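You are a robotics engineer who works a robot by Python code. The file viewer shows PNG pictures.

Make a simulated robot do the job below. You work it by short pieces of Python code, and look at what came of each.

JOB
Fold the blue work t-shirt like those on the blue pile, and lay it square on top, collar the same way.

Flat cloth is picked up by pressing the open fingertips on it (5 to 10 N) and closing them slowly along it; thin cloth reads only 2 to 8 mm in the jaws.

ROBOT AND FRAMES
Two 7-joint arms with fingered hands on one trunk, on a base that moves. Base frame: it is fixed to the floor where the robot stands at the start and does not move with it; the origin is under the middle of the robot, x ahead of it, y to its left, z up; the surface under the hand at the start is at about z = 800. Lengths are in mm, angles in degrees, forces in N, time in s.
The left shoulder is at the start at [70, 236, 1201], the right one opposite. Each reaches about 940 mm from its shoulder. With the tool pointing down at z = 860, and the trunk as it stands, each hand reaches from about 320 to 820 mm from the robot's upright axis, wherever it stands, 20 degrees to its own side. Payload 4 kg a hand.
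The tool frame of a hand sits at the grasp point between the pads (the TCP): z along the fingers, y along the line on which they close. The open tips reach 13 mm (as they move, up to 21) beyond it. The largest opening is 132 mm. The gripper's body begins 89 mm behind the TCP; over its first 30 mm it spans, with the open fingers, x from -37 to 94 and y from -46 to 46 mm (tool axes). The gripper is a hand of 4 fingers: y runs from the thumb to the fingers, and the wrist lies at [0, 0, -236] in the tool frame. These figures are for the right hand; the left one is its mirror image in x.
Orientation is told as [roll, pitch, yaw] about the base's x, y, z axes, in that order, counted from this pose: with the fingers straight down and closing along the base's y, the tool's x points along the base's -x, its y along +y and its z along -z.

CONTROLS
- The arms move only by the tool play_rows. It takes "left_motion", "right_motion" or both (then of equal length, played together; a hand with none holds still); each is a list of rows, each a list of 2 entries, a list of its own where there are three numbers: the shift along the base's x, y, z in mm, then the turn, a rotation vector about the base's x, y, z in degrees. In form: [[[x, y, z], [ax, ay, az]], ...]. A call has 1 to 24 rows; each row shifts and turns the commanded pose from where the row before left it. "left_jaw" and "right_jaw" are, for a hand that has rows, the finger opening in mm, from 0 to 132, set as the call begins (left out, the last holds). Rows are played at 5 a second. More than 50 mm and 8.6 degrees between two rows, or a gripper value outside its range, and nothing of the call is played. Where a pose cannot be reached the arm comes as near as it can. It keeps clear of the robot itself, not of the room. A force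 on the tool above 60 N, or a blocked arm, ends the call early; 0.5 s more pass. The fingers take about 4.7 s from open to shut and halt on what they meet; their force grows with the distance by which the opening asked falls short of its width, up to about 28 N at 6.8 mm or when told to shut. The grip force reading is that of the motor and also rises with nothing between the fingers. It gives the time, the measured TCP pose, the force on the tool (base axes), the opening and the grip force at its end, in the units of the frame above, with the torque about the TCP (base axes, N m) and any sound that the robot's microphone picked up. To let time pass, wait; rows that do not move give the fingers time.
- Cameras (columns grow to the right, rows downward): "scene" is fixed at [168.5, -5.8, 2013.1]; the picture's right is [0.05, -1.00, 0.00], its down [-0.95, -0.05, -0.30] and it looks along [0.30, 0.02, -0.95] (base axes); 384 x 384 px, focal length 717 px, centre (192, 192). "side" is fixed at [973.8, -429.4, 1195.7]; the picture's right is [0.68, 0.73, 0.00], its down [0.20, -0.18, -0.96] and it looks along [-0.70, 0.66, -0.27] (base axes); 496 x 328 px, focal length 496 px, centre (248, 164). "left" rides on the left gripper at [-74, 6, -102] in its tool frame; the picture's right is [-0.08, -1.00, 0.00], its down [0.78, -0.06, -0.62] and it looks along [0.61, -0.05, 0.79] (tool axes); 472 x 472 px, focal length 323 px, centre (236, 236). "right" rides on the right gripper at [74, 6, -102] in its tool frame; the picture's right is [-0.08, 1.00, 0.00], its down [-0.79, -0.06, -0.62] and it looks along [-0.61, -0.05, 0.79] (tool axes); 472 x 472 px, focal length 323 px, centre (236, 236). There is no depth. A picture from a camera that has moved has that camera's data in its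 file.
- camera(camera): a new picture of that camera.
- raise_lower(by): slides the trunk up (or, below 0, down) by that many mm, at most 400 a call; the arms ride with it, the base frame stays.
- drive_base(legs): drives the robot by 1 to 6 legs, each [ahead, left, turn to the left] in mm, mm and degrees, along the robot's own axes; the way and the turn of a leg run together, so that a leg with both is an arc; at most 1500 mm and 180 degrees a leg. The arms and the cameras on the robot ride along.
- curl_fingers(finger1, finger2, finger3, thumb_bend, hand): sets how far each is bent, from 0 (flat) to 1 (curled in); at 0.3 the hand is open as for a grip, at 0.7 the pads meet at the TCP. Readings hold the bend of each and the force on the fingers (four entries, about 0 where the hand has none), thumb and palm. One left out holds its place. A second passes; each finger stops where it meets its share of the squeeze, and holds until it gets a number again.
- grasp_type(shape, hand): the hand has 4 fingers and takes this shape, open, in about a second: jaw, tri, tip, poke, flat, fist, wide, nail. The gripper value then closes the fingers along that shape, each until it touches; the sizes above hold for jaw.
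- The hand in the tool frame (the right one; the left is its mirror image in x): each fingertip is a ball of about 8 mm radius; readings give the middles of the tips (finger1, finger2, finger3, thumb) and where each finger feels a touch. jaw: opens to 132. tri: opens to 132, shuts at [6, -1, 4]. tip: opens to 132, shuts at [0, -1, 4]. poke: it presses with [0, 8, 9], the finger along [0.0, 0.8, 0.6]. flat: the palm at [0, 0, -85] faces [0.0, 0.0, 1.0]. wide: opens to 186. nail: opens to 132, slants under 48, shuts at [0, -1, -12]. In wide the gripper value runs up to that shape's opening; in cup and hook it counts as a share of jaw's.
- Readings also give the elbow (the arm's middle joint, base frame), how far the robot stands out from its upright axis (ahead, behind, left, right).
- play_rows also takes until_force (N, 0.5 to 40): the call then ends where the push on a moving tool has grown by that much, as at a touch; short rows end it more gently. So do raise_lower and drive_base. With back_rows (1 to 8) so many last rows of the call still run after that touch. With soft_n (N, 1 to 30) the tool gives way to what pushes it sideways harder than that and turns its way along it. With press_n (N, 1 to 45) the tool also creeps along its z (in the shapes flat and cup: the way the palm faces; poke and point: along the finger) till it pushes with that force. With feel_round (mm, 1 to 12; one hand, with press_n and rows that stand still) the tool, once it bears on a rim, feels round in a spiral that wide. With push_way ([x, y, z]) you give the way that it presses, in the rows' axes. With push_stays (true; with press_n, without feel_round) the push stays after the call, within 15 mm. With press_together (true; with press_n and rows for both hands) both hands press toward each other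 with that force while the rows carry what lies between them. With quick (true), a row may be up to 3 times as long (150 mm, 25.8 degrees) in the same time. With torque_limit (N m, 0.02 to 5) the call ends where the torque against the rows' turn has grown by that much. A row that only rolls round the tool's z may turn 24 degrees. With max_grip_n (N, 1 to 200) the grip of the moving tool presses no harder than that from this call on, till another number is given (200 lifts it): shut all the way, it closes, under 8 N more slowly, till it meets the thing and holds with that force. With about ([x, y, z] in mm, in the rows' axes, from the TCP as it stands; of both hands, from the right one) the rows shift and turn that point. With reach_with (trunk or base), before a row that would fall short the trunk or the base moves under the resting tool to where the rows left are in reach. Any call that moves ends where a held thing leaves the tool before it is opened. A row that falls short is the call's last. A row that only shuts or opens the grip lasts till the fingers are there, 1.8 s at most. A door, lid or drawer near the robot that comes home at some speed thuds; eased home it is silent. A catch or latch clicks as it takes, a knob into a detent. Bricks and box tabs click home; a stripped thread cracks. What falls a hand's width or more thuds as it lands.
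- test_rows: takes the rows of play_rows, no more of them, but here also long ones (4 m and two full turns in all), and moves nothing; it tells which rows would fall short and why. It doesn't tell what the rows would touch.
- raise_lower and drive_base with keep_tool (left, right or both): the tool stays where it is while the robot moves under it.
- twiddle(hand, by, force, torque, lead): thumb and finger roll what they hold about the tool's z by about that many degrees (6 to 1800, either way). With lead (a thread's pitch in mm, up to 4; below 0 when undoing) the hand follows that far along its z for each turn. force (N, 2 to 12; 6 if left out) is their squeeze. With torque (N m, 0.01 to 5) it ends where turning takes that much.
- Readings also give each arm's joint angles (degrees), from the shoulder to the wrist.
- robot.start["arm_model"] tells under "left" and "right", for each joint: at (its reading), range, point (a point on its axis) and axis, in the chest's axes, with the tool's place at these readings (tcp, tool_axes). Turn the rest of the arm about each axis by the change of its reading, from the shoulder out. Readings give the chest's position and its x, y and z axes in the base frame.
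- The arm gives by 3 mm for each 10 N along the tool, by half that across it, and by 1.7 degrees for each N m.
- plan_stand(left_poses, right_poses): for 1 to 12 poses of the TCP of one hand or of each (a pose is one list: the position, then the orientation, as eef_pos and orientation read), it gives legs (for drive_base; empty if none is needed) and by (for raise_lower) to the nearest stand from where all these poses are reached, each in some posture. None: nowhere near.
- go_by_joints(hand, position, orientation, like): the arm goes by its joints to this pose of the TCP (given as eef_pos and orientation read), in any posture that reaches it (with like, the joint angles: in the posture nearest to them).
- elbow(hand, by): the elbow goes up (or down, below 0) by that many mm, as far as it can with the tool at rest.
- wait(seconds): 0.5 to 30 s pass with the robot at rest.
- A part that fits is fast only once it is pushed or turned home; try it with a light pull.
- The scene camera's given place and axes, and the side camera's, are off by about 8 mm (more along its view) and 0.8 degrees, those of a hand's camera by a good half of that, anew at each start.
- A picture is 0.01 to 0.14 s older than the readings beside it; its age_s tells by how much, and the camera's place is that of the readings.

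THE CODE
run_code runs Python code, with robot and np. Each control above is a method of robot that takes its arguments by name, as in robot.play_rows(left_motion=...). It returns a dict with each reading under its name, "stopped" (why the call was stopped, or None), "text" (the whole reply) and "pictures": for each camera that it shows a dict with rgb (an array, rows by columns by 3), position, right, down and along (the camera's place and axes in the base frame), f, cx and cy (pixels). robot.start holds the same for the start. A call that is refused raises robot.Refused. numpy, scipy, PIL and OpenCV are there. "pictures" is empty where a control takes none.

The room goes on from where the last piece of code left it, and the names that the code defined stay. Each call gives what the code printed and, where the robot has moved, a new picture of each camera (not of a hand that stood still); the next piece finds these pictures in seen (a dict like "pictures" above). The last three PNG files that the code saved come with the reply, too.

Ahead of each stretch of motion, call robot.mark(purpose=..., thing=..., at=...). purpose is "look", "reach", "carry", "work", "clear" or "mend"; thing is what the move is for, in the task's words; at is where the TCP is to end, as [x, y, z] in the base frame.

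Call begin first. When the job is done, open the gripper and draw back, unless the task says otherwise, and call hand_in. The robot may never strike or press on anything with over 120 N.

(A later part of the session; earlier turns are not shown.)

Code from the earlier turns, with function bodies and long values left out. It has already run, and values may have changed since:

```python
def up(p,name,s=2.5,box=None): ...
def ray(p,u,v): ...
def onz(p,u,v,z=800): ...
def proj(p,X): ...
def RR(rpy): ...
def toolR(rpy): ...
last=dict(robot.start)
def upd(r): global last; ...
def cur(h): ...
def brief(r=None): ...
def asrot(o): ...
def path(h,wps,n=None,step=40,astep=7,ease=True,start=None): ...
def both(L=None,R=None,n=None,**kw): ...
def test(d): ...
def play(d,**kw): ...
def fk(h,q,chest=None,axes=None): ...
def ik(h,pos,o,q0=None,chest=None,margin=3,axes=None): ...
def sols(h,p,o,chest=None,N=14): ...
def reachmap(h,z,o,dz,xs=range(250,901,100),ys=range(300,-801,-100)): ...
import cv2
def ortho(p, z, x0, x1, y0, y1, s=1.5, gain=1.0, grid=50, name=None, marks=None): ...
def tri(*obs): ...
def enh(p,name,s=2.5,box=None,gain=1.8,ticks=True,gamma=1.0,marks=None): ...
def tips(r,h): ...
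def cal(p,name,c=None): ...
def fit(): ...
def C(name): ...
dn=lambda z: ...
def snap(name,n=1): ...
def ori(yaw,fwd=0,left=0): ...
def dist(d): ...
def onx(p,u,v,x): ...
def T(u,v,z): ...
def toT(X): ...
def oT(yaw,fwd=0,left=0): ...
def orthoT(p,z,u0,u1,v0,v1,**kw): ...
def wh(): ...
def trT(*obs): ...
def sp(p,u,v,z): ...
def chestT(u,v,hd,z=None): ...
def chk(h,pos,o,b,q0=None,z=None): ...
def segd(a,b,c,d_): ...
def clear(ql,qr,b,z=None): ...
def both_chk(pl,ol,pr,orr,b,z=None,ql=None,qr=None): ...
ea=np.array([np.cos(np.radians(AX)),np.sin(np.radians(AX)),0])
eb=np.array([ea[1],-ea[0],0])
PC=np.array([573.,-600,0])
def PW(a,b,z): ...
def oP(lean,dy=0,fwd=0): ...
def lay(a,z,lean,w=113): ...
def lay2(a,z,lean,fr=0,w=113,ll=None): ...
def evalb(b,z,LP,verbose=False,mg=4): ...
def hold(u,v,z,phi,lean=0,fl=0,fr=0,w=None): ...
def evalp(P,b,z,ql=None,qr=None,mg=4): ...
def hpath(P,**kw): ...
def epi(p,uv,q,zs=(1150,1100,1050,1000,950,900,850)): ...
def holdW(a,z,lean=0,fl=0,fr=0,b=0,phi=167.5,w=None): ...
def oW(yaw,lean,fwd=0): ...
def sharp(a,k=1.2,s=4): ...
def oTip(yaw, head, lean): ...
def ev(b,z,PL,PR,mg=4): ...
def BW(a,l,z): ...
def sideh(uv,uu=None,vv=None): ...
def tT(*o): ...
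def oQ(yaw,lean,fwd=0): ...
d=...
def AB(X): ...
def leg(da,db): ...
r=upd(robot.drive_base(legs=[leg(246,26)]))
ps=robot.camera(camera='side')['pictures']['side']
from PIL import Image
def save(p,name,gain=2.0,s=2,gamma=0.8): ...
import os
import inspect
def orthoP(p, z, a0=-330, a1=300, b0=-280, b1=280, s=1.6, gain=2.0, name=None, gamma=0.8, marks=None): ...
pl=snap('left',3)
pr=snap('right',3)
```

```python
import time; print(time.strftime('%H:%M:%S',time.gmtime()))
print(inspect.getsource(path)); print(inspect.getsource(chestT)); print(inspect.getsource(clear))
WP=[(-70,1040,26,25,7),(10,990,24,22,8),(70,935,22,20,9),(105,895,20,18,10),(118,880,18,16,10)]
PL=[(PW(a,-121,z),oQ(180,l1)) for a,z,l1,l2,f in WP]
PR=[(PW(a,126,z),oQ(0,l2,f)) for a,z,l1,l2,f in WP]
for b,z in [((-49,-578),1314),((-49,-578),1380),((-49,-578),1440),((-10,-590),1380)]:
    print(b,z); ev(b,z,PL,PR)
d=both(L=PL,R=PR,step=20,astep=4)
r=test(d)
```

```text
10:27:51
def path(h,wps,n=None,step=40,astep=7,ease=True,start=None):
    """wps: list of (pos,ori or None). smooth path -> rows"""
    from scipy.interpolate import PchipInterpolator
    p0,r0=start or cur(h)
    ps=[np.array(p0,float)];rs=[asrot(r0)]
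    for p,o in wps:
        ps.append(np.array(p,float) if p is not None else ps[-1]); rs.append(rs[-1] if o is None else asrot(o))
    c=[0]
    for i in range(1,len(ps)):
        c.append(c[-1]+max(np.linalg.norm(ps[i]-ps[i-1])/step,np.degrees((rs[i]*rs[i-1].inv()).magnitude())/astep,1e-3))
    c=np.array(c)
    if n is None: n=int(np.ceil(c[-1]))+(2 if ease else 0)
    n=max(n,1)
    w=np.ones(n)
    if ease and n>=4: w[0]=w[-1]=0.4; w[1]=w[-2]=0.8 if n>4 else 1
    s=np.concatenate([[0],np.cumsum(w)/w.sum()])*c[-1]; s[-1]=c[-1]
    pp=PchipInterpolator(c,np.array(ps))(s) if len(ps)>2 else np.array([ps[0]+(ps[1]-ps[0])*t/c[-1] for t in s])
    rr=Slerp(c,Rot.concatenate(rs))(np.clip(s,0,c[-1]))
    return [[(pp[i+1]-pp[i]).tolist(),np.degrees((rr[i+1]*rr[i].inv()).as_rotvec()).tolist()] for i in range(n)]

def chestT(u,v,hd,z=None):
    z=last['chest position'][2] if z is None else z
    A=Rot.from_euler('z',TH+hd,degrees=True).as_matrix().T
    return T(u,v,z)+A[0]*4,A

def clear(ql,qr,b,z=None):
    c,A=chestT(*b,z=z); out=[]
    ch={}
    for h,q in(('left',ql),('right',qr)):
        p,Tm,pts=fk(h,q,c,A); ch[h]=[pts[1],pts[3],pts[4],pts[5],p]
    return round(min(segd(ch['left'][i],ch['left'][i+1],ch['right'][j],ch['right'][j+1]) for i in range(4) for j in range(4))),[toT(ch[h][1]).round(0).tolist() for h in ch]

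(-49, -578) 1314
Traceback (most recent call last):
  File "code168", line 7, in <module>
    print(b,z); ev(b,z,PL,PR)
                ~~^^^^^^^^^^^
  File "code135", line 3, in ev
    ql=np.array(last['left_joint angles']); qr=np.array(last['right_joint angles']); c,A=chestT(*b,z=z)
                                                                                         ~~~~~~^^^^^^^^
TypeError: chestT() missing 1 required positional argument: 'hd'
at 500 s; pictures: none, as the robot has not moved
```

```python
for b,z in [((-49,-578,0),1314),((-49,-578,0),1380),((-49,-578,0),1440),((-10,-590,0),1380)]:
    print(b,z); ev(b,z,PL,PR)
d=both(L=PL,R=PR,step=20,astep=4)
r=test(d)
```

```text
(-49, -578, 0) 1314
[ 274. -765. 1040.] [ 515. -819. 1040.] L [ 92.   3. -91. 112. -63.  -1.  97.] 0.0 R [ 118.   12. -134.   91.  -78.   17.   80.] 0.0 172
[ 291. -687.  990.] [ 532. -740.  990.] L [ 88.  15. -96. 119. -61.  -4.  90.] 0.0 R [ 110.    3. -132.   82.  -75.   17.   84.] 0.0 169
[ 304. -628.  935.] [ 545. -682.  935.] L [  84.   23. -102.  120.  -58.   -8.   80.] 0.0 R [ 102.   -6. -133.   70.  -72.   16.   85.] 0.0 160
[ 312. -594.  895.] [ 553. -648.  895.] L [  82.   26. -106.  118.  -56.  -11.   74.] 0.0 R [  97.  -11. -135.   62.  -69.   15.   85.] 0.0 153
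[ 314. -582.  880.] [ 556. -635.  880.] L [  81.   26. -107.  117.  -57.  -12.   73.] 0.0 R [  95.  -11. -135.   60.  -67.   15.   86.] 0.0 152
(-49, -578, 0) 1380
[ 274. -765. 1040.] [ 515. -819. 1040.] L [ 87.   2. -98. 110. -58.  -7.  92.] 0.0 R [ 110.   11. -136.   89.  -74.   12.   82.] 0.0 173
[ 291. -687.  990.] [ 532. -740.  990.] L [  83.   14. -104.  115.  -54.  -10.   83.] 0.0 R [ 103.    1. -135.   77.  -71.   13.   85.] 0.0 168
[ 304. -628.  935.] [ 545. -682.  935.] L [  80.   21. -109.  114.  -50.  -12.   73.] 0.0 R [  94.   -8. -137.   63.  -68.   13.   85.] 0.0 159
[ 312. -594.  895.] [ 553. -648.  895.] L [  77.   24. -113.  111.  -48.  -13.   67.] 0.0 R [  88.  -14. -139.   53.  -65.   14.   84.] 0.0 151
[ 314. -582.  880.] [ 556. -635.  880.] L [  77.   24. -114.  110.  -48.  -14.   66.] 0.0 R [  85.  -15. -140.   50.  -63.   14.   83.] 0.0 149
(-49, -578, 0) 1440
[ 274. -765. 1040.] [ 515. -819. 1040.] L [  81.    2. -104.  106.  -52.  -11.   86.] 0.0 R [ 103.    9. -138.   84.  -70.    8.   83.] 0.0 174
[ 291. -687.  990.] [ 532. -740.  990.] L [  79.   12. -110.  109.  -48.  -13.   77.] 0.0 R [  95.   -1. -137.   71.  -68.   10.   84.] 0.0 168
[ 304. -628.  935.] [ 545. -682.  935.] L [  76.   19. -116.  107.  -43.  -14.   67.] 0.0 R [  86.  -11. -140.   54.  -65.   12.   83.] 0.0 157
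[ 312. -594.  895.] [ 553. -648.  895.] L [  73.   21. -119.  103.  -40.  -14.   62.] 0.0 R [  77.  -17. -143.   38.  -63.   14.   79.] 0.0 145
[ 314. -582.  880.] [ 556. -635.  880.] L [  73.   21. -120.  101.  -40.  -14.   61.] 0.0 R [  73.  -19. -143.   31.  -62.   15.   76.] 0.0 141
(-10, -590, 0) 1380
[ 274. -765. 1040.] [ 515. -819. 1040.] L [ 86.   3. -98. 117. -58. -11.  97.] 0.0 R [ 112.   12. -134.   98.  -75.   10.   89.] 0.0 177
[ 291. -687.  990.] [ 532. -740.  990.] L [  83.   14. -104.  122.  -55.  -15.   88.] 0.0 R [ 104.    2. -133.   87.  -72.   10.   92.] 0.0 170
[ 304. -628.  935.] [ 545. -682.  935.] L [  79.   23. -110.  121.  -50.  -17.   77.] 0.0 R [  96.   -7. -134.   73.  -69.   10.   92.] 0.0 162
[ 312. -594.  895.] [ 553. -648.  895.] L [  76.   26. -114.  118.  -47.  -19.   69.] 0.0 R [  90.  -12. -136.   64.  -66.    9.   91.] 0.0 157
[ 314. -582.  880.] [ 556. -635.  880.] L [  76.   26. -116.  116.  -48.  -20.   68.] 0.0 R [  88.  -13. -136.   61.  -64.    9.   91.] 0.0 156
every row is in reach
left fingertips at the last pose, as now bent (base frame): [[424.0, -474.0, 878.0], [448.0, -500.0, 877.0], [470.0, -472.0, 878.0], [448.0, -482.0, 880.0]]
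right fingertips at the last pose, as now bent (base frame): [[672.0, -491.0, 882.0], [697.0, -465.0, 866.0], [718.0, -489.0, 890.0], [695.0, -475.0, 878.0]]
at 500 s; pictures: scene, side
```

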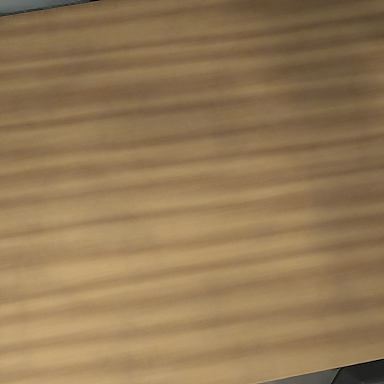

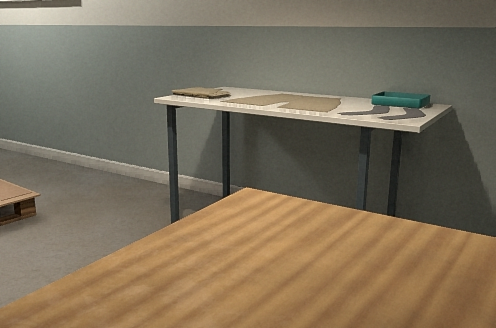

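```python
robot.mark(purpose='work',thing='blue work t-shirt: fold top half over on the pile',at=PW(118,0,880).round(0).tolist())
WP=[(-75,1050,26,25,7),(0,1015,24,22,8),(55,965,22,20,9)]
PL=[(PW(a,-121,z),oQ(180,l1)) for a,z,l1,l2,f in WP]
PR=[(PW(a,126,z),oQ(0,l2,f)) for a,z,l1,l2,f in WP]
d=both(L=PL,R=PR,step=20,astep=4)
r=play(d)
print(last['left_fingertips'],last['right_fingertips'])
pl=snap('left',2); pr=snap('right',2)
save(pl,'l.png',2.5); save(pr,'r.png',1.8)
orthoP(pl,858,gain=2.6,name='ol.png');
```

```text
t 503.5 stopped None
  left [449.9, -548.0, 964.5] [22.0, 0.0, -178.3] F [-0.1, 0.0, -0.2] open 0.0 grip 27.9 J [86.1, 20.0, -97.7, 120.9, -62.0, -6.6, 85.0]
  right [696.7, -539.7, 965.2] [-20.1, -8.9, 3.3] F [-0.9, -0.6, -1.3] open 0.0 grip 27.9 J [107.5, -2.1, -133.0, 77.6, -71.6, 16.8, 87.1]
[[-23.2, -11.5, -2.0], [-0.5, 13.0, 8.1], [22.9, -13.2, -1.3], [0.3, -2.5, -1.8]] [[23.8, -13.1, -2.0], [-0.7, 16.5, 10.3], [-23.2, -14.1, -1.4], [-0.7, 3.6, 0.6]]
at 504 s; pictures: scene, right, left, side, l.png, r.png, ol.png
```

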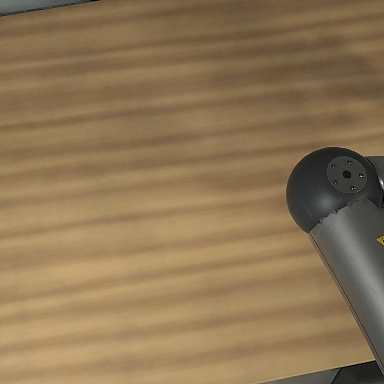

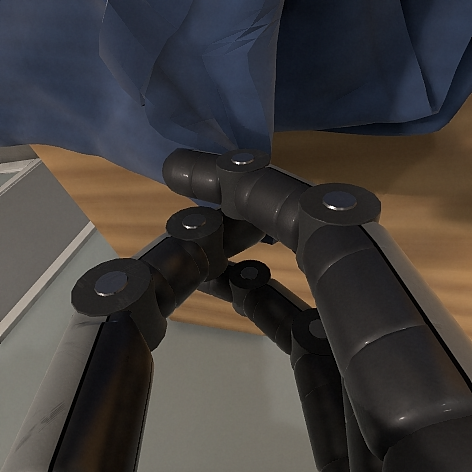

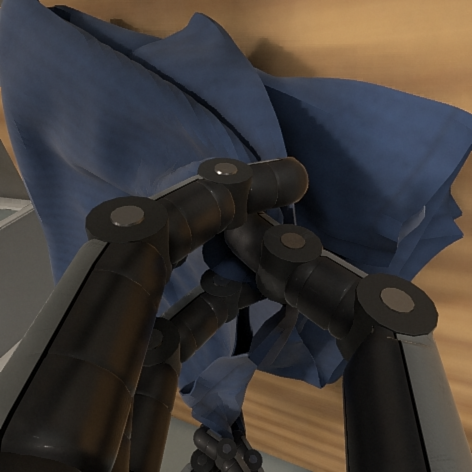

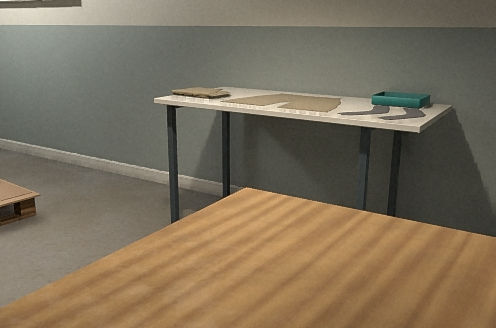

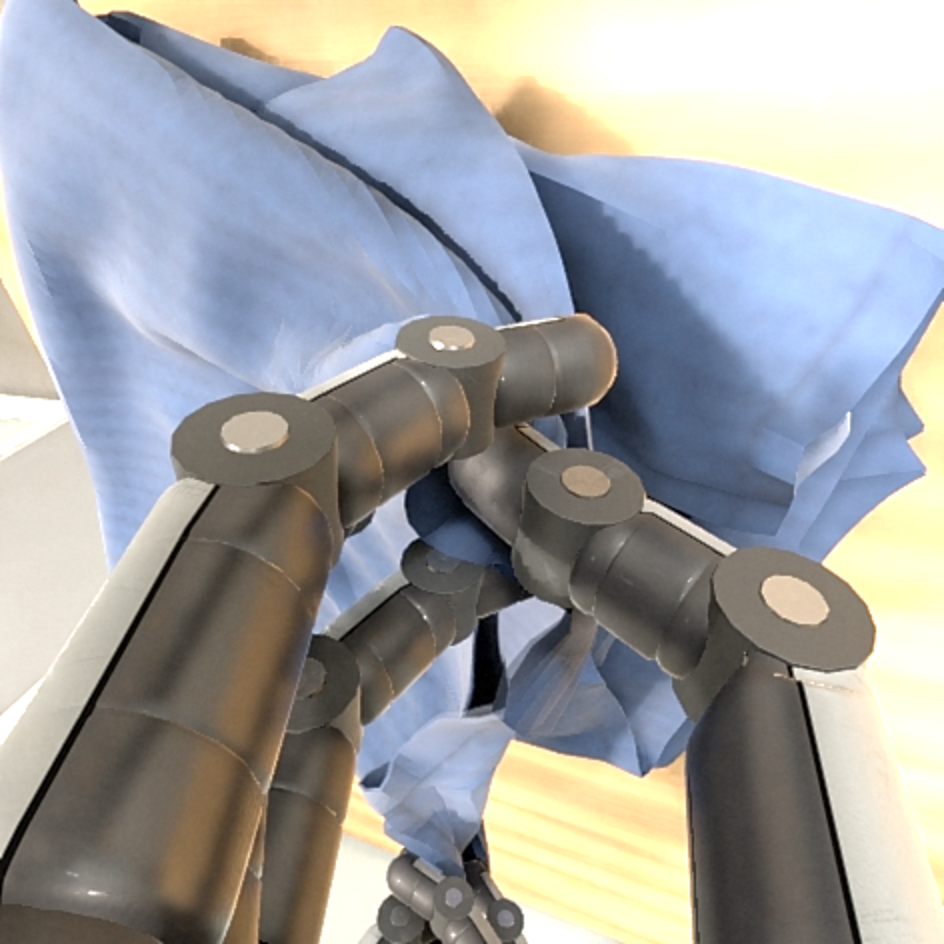

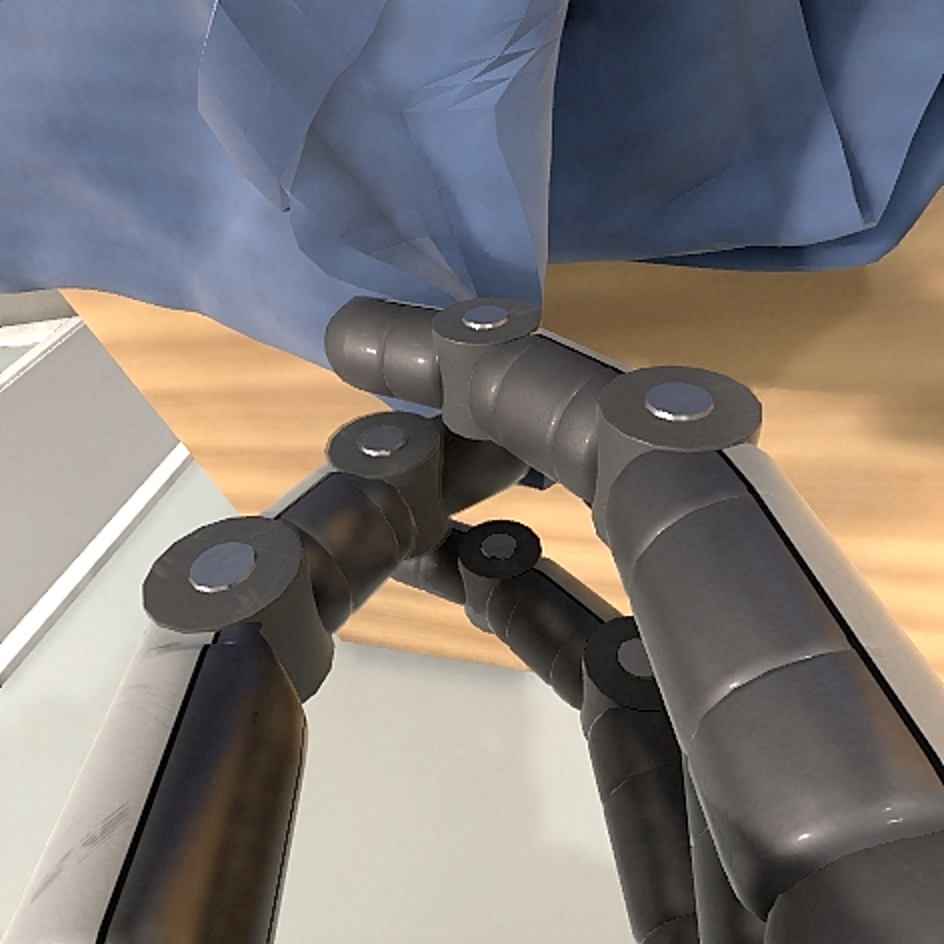

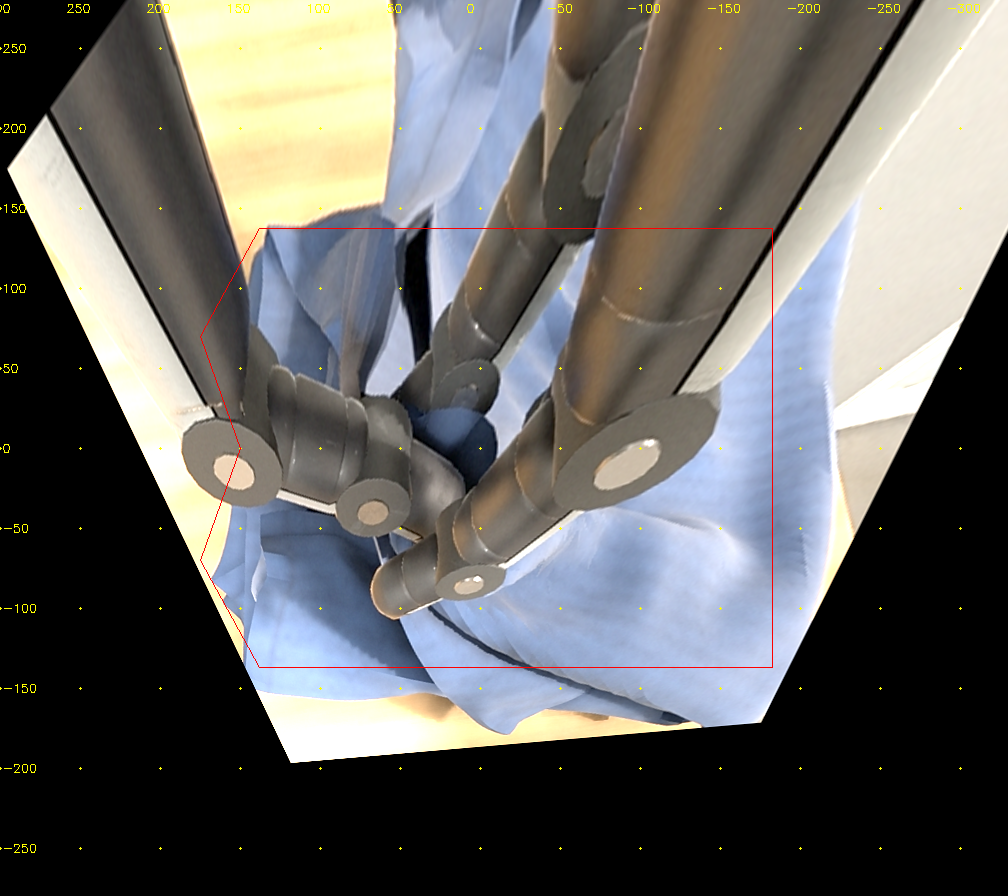

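```python
import glob,os
fs=sorted(glob.glob('**/*',recursive=True),key=os.path.getmtime)
print(len(fs)); print([ (f,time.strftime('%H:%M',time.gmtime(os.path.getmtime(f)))) for f in fs][-120:])
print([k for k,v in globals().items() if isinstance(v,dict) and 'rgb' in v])
p0=robot.start['pictures']['scene']
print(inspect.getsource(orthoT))
enh(p0,'s0.png',s=2.4,gain=1.3);
enh(pl,'l2.png',s=3,box=(20,0,340,240),gain=2.4,gamma=0.9);
```

```text
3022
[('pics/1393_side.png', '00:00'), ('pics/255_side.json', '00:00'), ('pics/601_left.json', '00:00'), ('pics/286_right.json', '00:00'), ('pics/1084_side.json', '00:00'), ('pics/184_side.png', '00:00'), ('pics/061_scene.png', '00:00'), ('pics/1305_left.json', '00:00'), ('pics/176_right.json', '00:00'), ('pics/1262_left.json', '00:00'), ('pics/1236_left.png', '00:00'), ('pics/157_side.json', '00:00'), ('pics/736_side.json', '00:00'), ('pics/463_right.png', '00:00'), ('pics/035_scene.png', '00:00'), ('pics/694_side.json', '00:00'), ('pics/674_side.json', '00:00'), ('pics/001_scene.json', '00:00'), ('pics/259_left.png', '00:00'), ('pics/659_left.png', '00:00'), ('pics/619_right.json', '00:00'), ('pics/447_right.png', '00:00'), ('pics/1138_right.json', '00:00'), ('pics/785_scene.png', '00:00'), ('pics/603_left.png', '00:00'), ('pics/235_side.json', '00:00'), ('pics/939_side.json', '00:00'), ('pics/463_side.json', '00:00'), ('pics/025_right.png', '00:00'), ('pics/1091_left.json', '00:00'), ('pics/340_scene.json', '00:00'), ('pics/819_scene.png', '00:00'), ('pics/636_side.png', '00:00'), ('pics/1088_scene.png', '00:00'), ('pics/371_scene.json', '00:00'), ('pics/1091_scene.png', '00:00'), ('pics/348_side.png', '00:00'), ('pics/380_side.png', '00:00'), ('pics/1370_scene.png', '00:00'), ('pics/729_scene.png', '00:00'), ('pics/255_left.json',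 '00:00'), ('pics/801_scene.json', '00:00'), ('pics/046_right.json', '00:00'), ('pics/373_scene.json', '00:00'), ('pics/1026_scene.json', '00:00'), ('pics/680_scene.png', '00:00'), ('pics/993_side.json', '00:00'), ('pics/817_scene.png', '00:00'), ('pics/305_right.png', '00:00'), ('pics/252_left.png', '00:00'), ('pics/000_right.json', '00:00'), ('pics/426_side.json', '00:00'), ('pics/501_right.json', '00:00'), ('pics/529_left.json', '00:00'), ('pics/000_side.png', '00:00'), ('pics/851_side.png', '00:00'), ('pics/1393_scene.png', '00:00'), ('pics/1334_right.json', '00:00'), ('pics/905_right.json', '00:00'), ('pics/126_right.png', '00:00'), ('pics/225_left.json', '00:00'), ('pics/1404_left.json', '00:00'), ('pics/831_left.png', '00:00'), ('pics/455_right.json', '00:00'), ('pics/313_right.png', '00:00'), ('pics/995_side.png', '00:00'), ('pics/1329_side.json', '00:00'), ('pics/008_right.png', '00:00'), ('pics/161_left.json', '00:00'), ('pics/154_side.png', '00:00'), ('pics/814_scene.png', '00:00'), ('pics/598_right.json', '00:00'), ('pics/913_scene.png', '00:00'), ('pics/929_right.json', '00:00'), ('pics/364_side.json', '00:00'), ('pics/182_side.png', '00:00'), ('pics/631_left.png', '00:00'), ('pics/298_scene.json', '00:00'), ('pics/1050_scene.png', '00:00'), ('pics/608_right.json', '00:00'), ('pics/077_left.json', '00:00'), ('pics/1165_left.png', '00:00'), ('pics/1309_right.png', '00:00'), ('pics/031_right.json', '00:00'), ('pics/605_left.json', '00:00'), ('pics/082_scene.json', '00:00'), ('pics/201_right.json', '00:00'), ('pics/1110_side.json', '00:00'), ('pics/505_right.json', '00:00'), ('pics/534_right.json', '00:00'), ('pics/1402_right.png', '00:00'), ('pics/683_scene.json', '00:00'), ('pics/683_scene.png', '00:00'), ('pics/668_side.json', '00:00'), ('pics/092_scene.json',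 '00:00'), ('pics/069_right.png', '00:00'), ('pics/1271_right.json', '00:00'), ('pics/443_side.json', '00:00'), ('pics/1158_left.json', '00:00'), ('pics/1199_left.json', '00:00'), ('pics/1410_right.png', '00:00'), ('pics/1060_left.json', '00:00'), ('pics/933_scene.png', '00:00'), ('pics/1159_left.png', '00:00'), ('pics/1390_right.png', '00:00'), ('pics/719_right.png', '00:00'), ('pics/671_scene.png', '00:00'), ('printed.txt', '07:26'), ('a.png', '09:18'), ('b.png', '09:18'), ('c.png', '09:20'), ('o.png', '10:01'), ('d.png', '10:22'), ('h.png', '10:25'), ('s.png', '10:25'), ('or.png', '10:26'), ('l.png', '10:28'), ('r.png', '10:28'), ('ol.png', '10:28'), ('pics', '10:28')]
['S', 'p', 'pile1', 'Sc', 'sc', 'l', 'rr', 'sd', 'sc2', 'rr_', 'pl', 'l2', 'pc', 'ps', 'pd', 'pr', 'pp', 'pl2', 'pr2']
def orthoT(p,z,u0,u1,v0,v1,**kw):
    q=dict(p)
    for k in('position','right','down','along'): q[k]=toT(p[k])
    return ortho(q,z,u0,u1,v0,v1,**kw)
at 504 s; pictures: s0.png, l2.png
```

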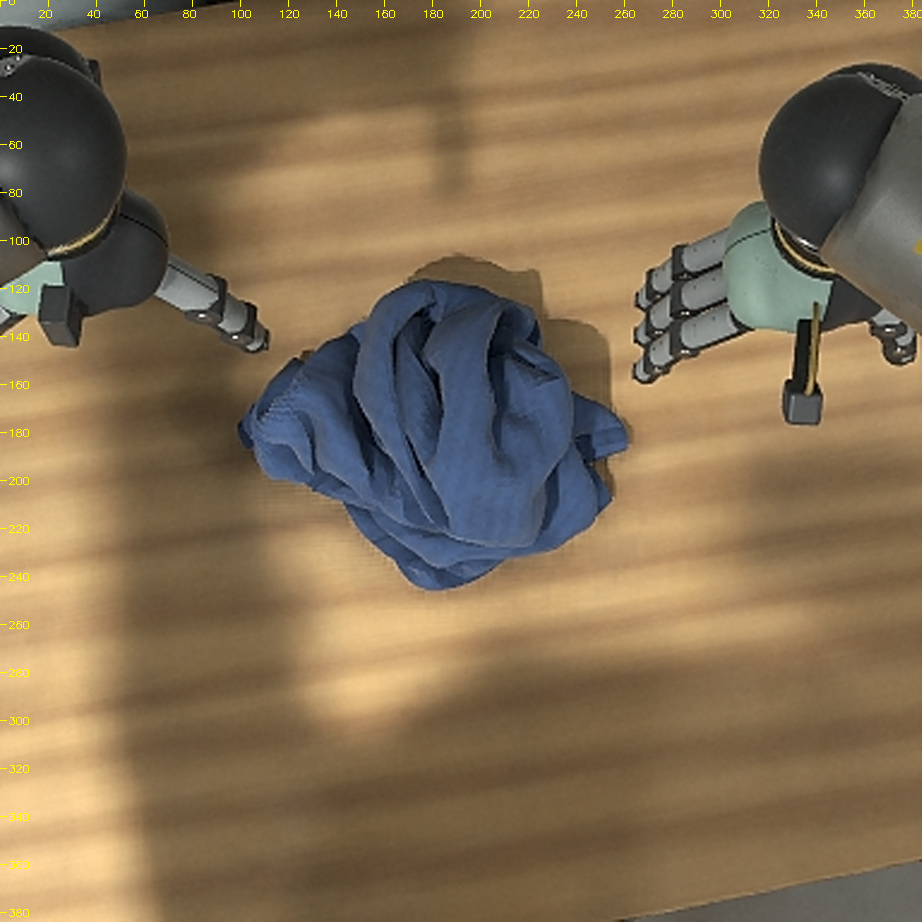

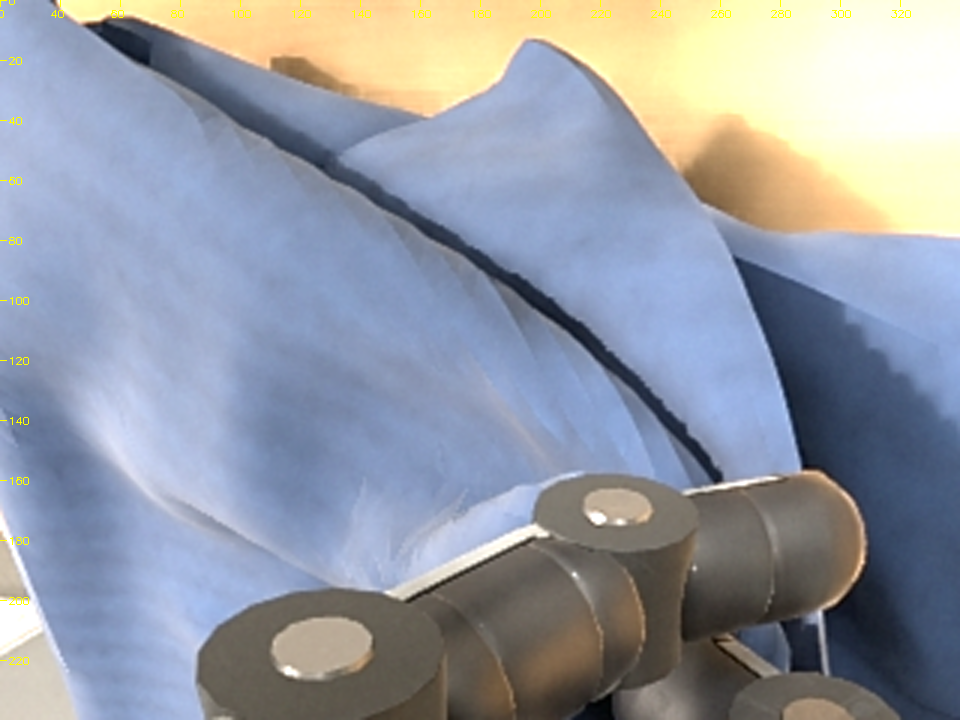

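```python
import re
sf=sorted(glob.glob('pics/*_scene.png'),key=lambda f:int(re.findall(r'(\d+)_',f)[0]))
# keep only ones that differ from their predecessor
keep=[];prev=None
for f in sf:
    a=np.array(Image.open(f).convert('RGB')); sm=cv2.resize(a,(48,48),interpolation=cv2.INTER_AREA).astype(float)
    if prev is None or np.abs(sm-prev).mean()>2.5: keep.append(f); prev=sm
print(len(sf),len(keep))
ks=keep[-42:]
sheet=np.zeros((6*200,7*200,3),np.uint8)
for i,f in enumerate(ks):
    a=np.clip(cv2.resize(np.array(Image.open(f).convert('RGB')),(200,200),interpolation=cv2.INTER_AREA)*1.3,0,255).astype(np.uint8)
    cv2.putText(a,re.findall(r'(\d+)_',f)[0],(3,14),0,0.5,(255,255,0),1)
    sheet[i//7*200:i//7*200+200,i%7*200:i%7*200+200]=a
Image.fromarray(sheet).save('sheet.png')
```

```text
454 88
at 504 s; pictures: sheet.png
```

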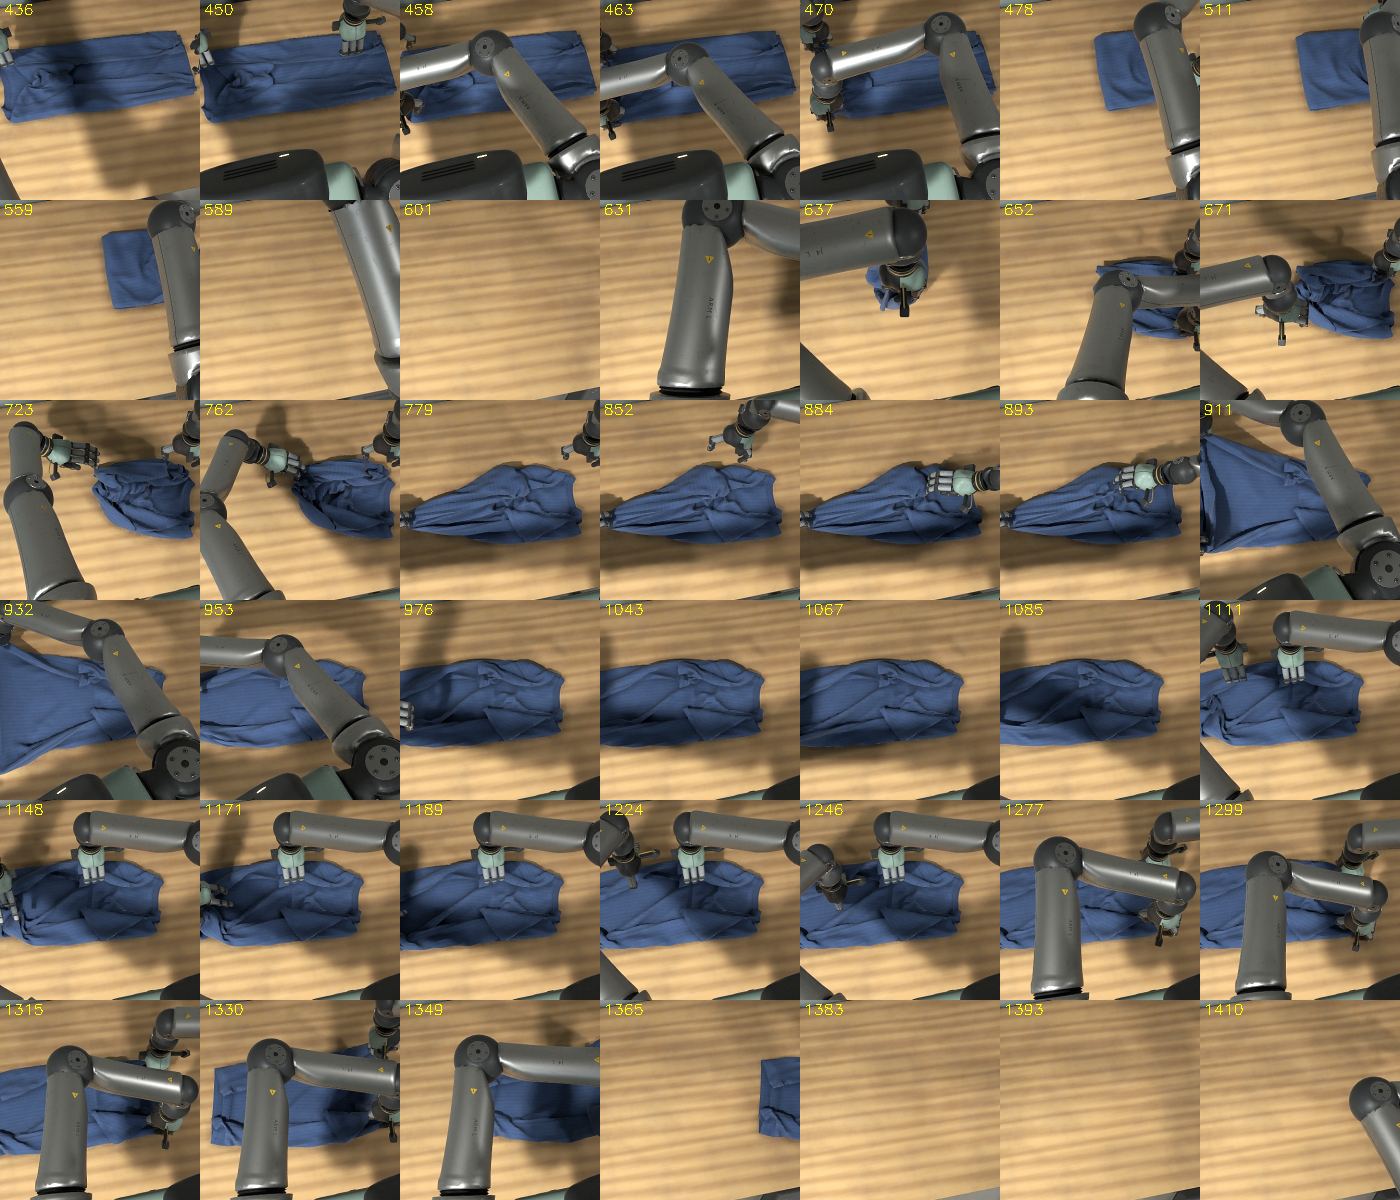

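```python
ks=keep[:46]
sheet=np.zeros((6*170,8*170,3),np.uint8)
for i,f in enumerate(ks):
    a=np.clip(cv2.resize(np.array(Image.open(f).convert('RGB')),(170,170),interpolation=cv2.INTER_AREA)*1.3,0,255).astype(np.uint8)
    cv2.putText(a,re.findall(r'(\d+)_',f)[0],(3,14),0,0.5,(255,255,0),1)
    sheet[i//8*170:i//8*170+170,i%8*170:i%8*170+170]=a
Image.fromarray(sheet).save('sheet.png')
def avgpics(n0,n1,cam='scene'):
    L=[np.array(Image.open(f).convert('RGB')).astype(np.float32) for f in glob.glob(f'pics/*_{cam}.png') if n0<=int(re.findall(r'(\d+)_',f)[0])<=n1]
    return np.mean(L,0),len(L)
sc_=snap('scene')
q=dict(sc_); q['rgb'],n=avgpics(1246,1262); print(n)
im=orthoT(q,808,300,760,-400,400,s=1.6,gain=2.4,name='a.png')
q=dict(sc_); q['rgb'],n=avgpics(1067,1070); print(n)
im=orthoT(q,808,300,760,-400,400,s=1.6,gain=2.4,name='b.png')
```

```text
7
1
at 504 s; pictures: sheet.png, a.png, b.png
```

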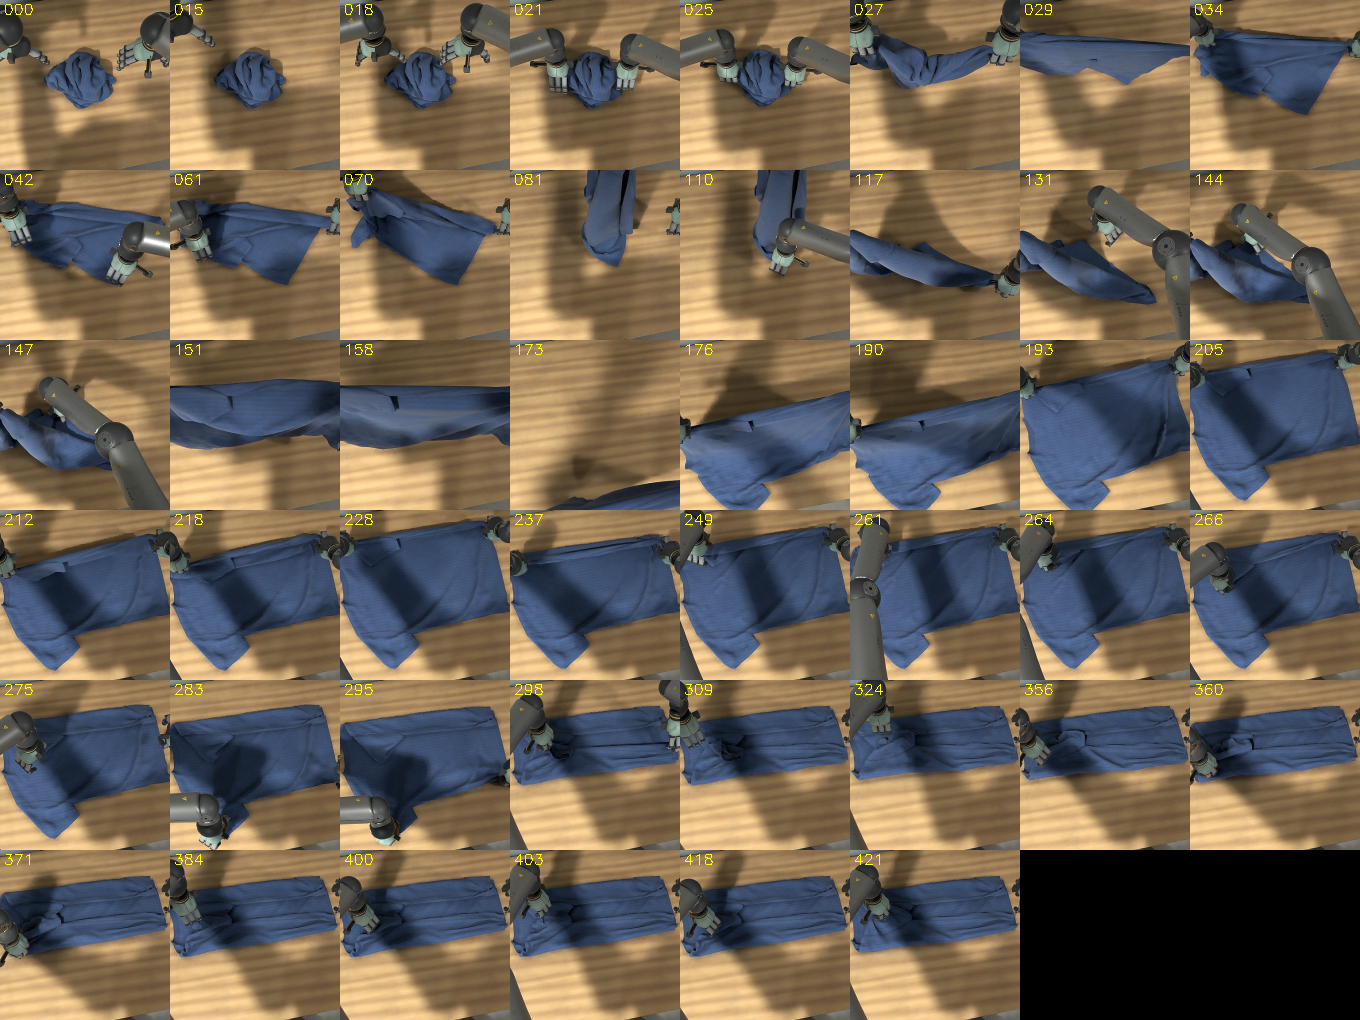

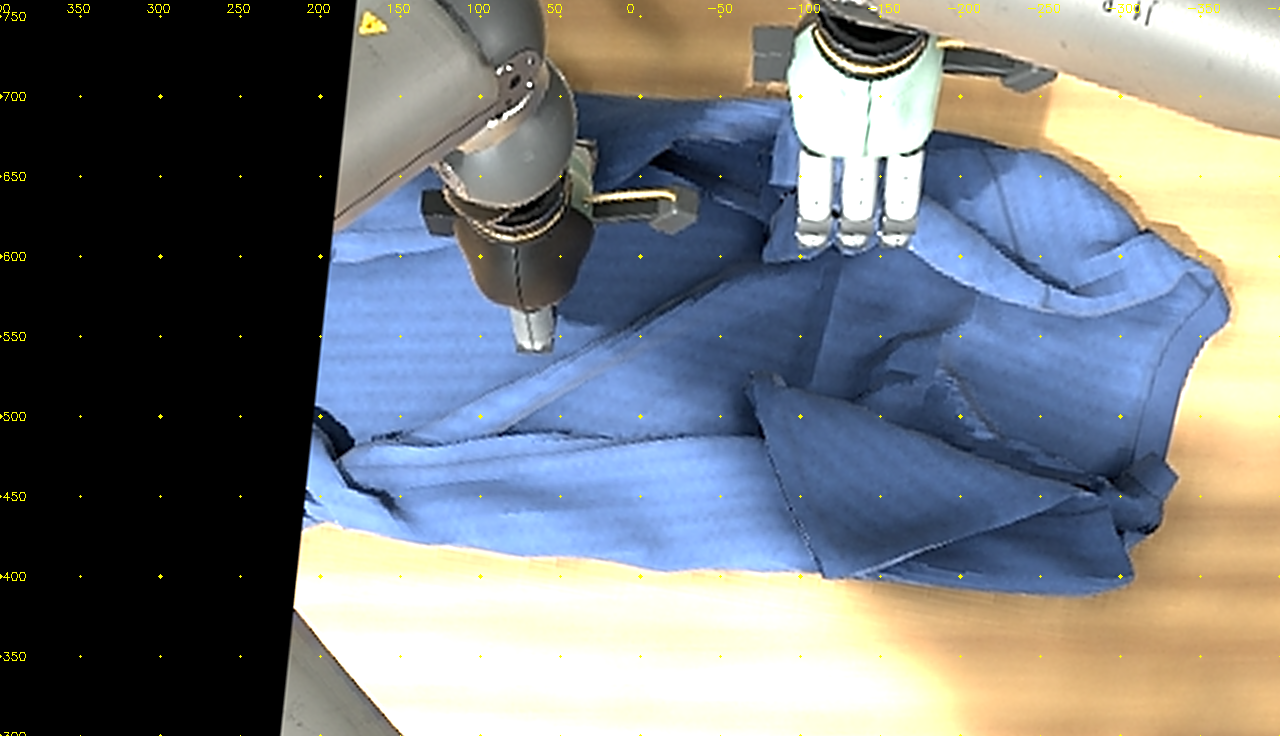

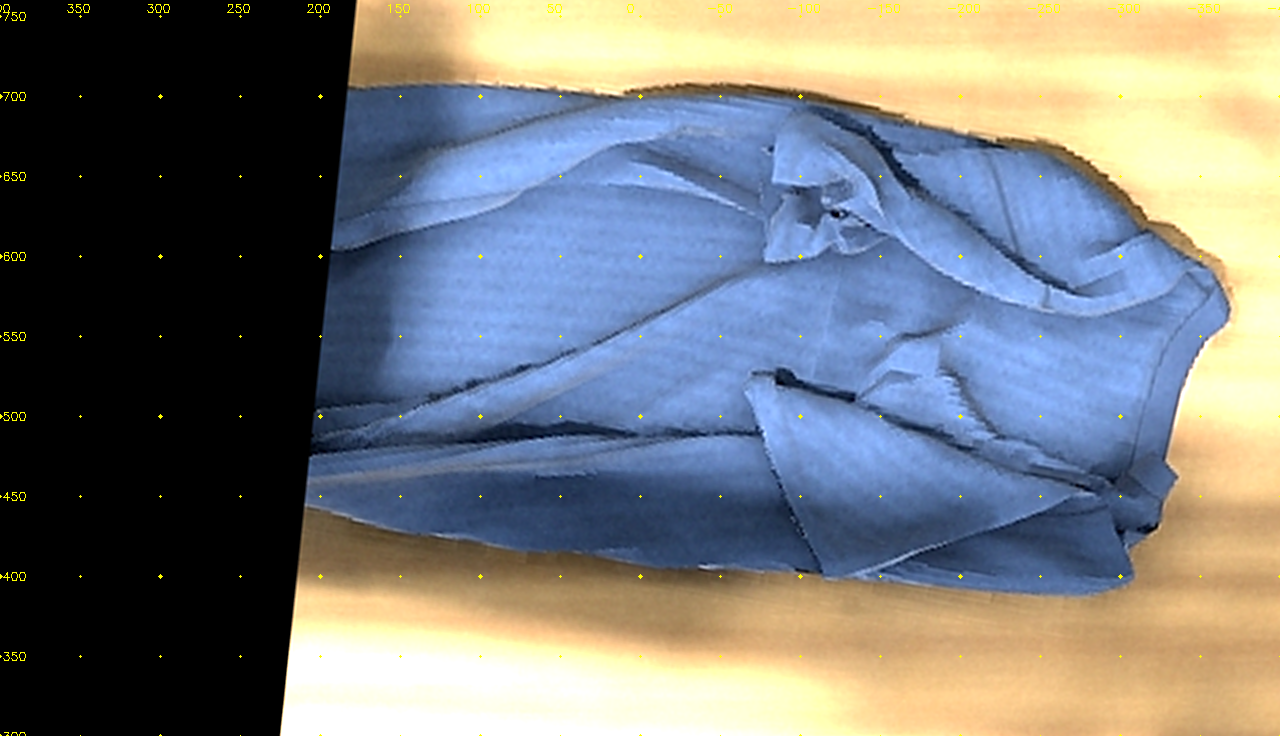

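```python
WP=[(95,940,20,18,10),(120,912,19,17,10)]
PL=[(PW(a,-119,z),oQ(180,l1)) for a,z,l1,l2,f in WP]
PR=[(PW(a,128,z),oQ(0,l2,f)) for a,z,l1,l2,f in WP]
d=both(L=PL,R=PR,step=16,astep=4)
r=play(d)
print(last['left_fingertips'],last['right_fingertips'])
pl_prev,pr_prev=pl,pr
pl=snap('left',2); pr=snap('right',2)
save(pl,'l.png',2.3); save(pr,'r.png',1.8)
a_=orthoP(pl,858,gain=2.3,s=1.2); b_=orthoP(pr,858,gain=1.9,s=1.2); Image.fromarray(np.hstack([a_,b_])).save('ol.png')
```

```text
t 506.8 stopped None
  left [450.2, -483.7, 912.3] [19.0, 0.0, -178.1] F [0.0, -0.6, 0.7] open 0.0 grip 28.2 J [83.9, 27.7, -103.3, 120.6, -59.9, -9.0, 76.0]
  right [698.4, -476.6, 912.5] [-17.2, -9.8, 3.2] F [-0.7, -0.3, -1.5] open 0.0 grip 28.3 J [98.5, -9.7, -131.8, 63.0, -71.0, 15.1, 84.8]
[[-23.2, -11.5, -2.0], [-0.5, 13.0, 8.1], [22.9, -13.2, -1.3], [0.3, -2.5, -1.8]] [[23.8, -13.1, -2.0], [-0.7, 16.5, 10.3], [-23.2, -14.1, -1.4], [-0.7, 3.6, 0.6]]
at 507 s; pictures: scene, right, left, side, l.png, r.png, ol.png
```

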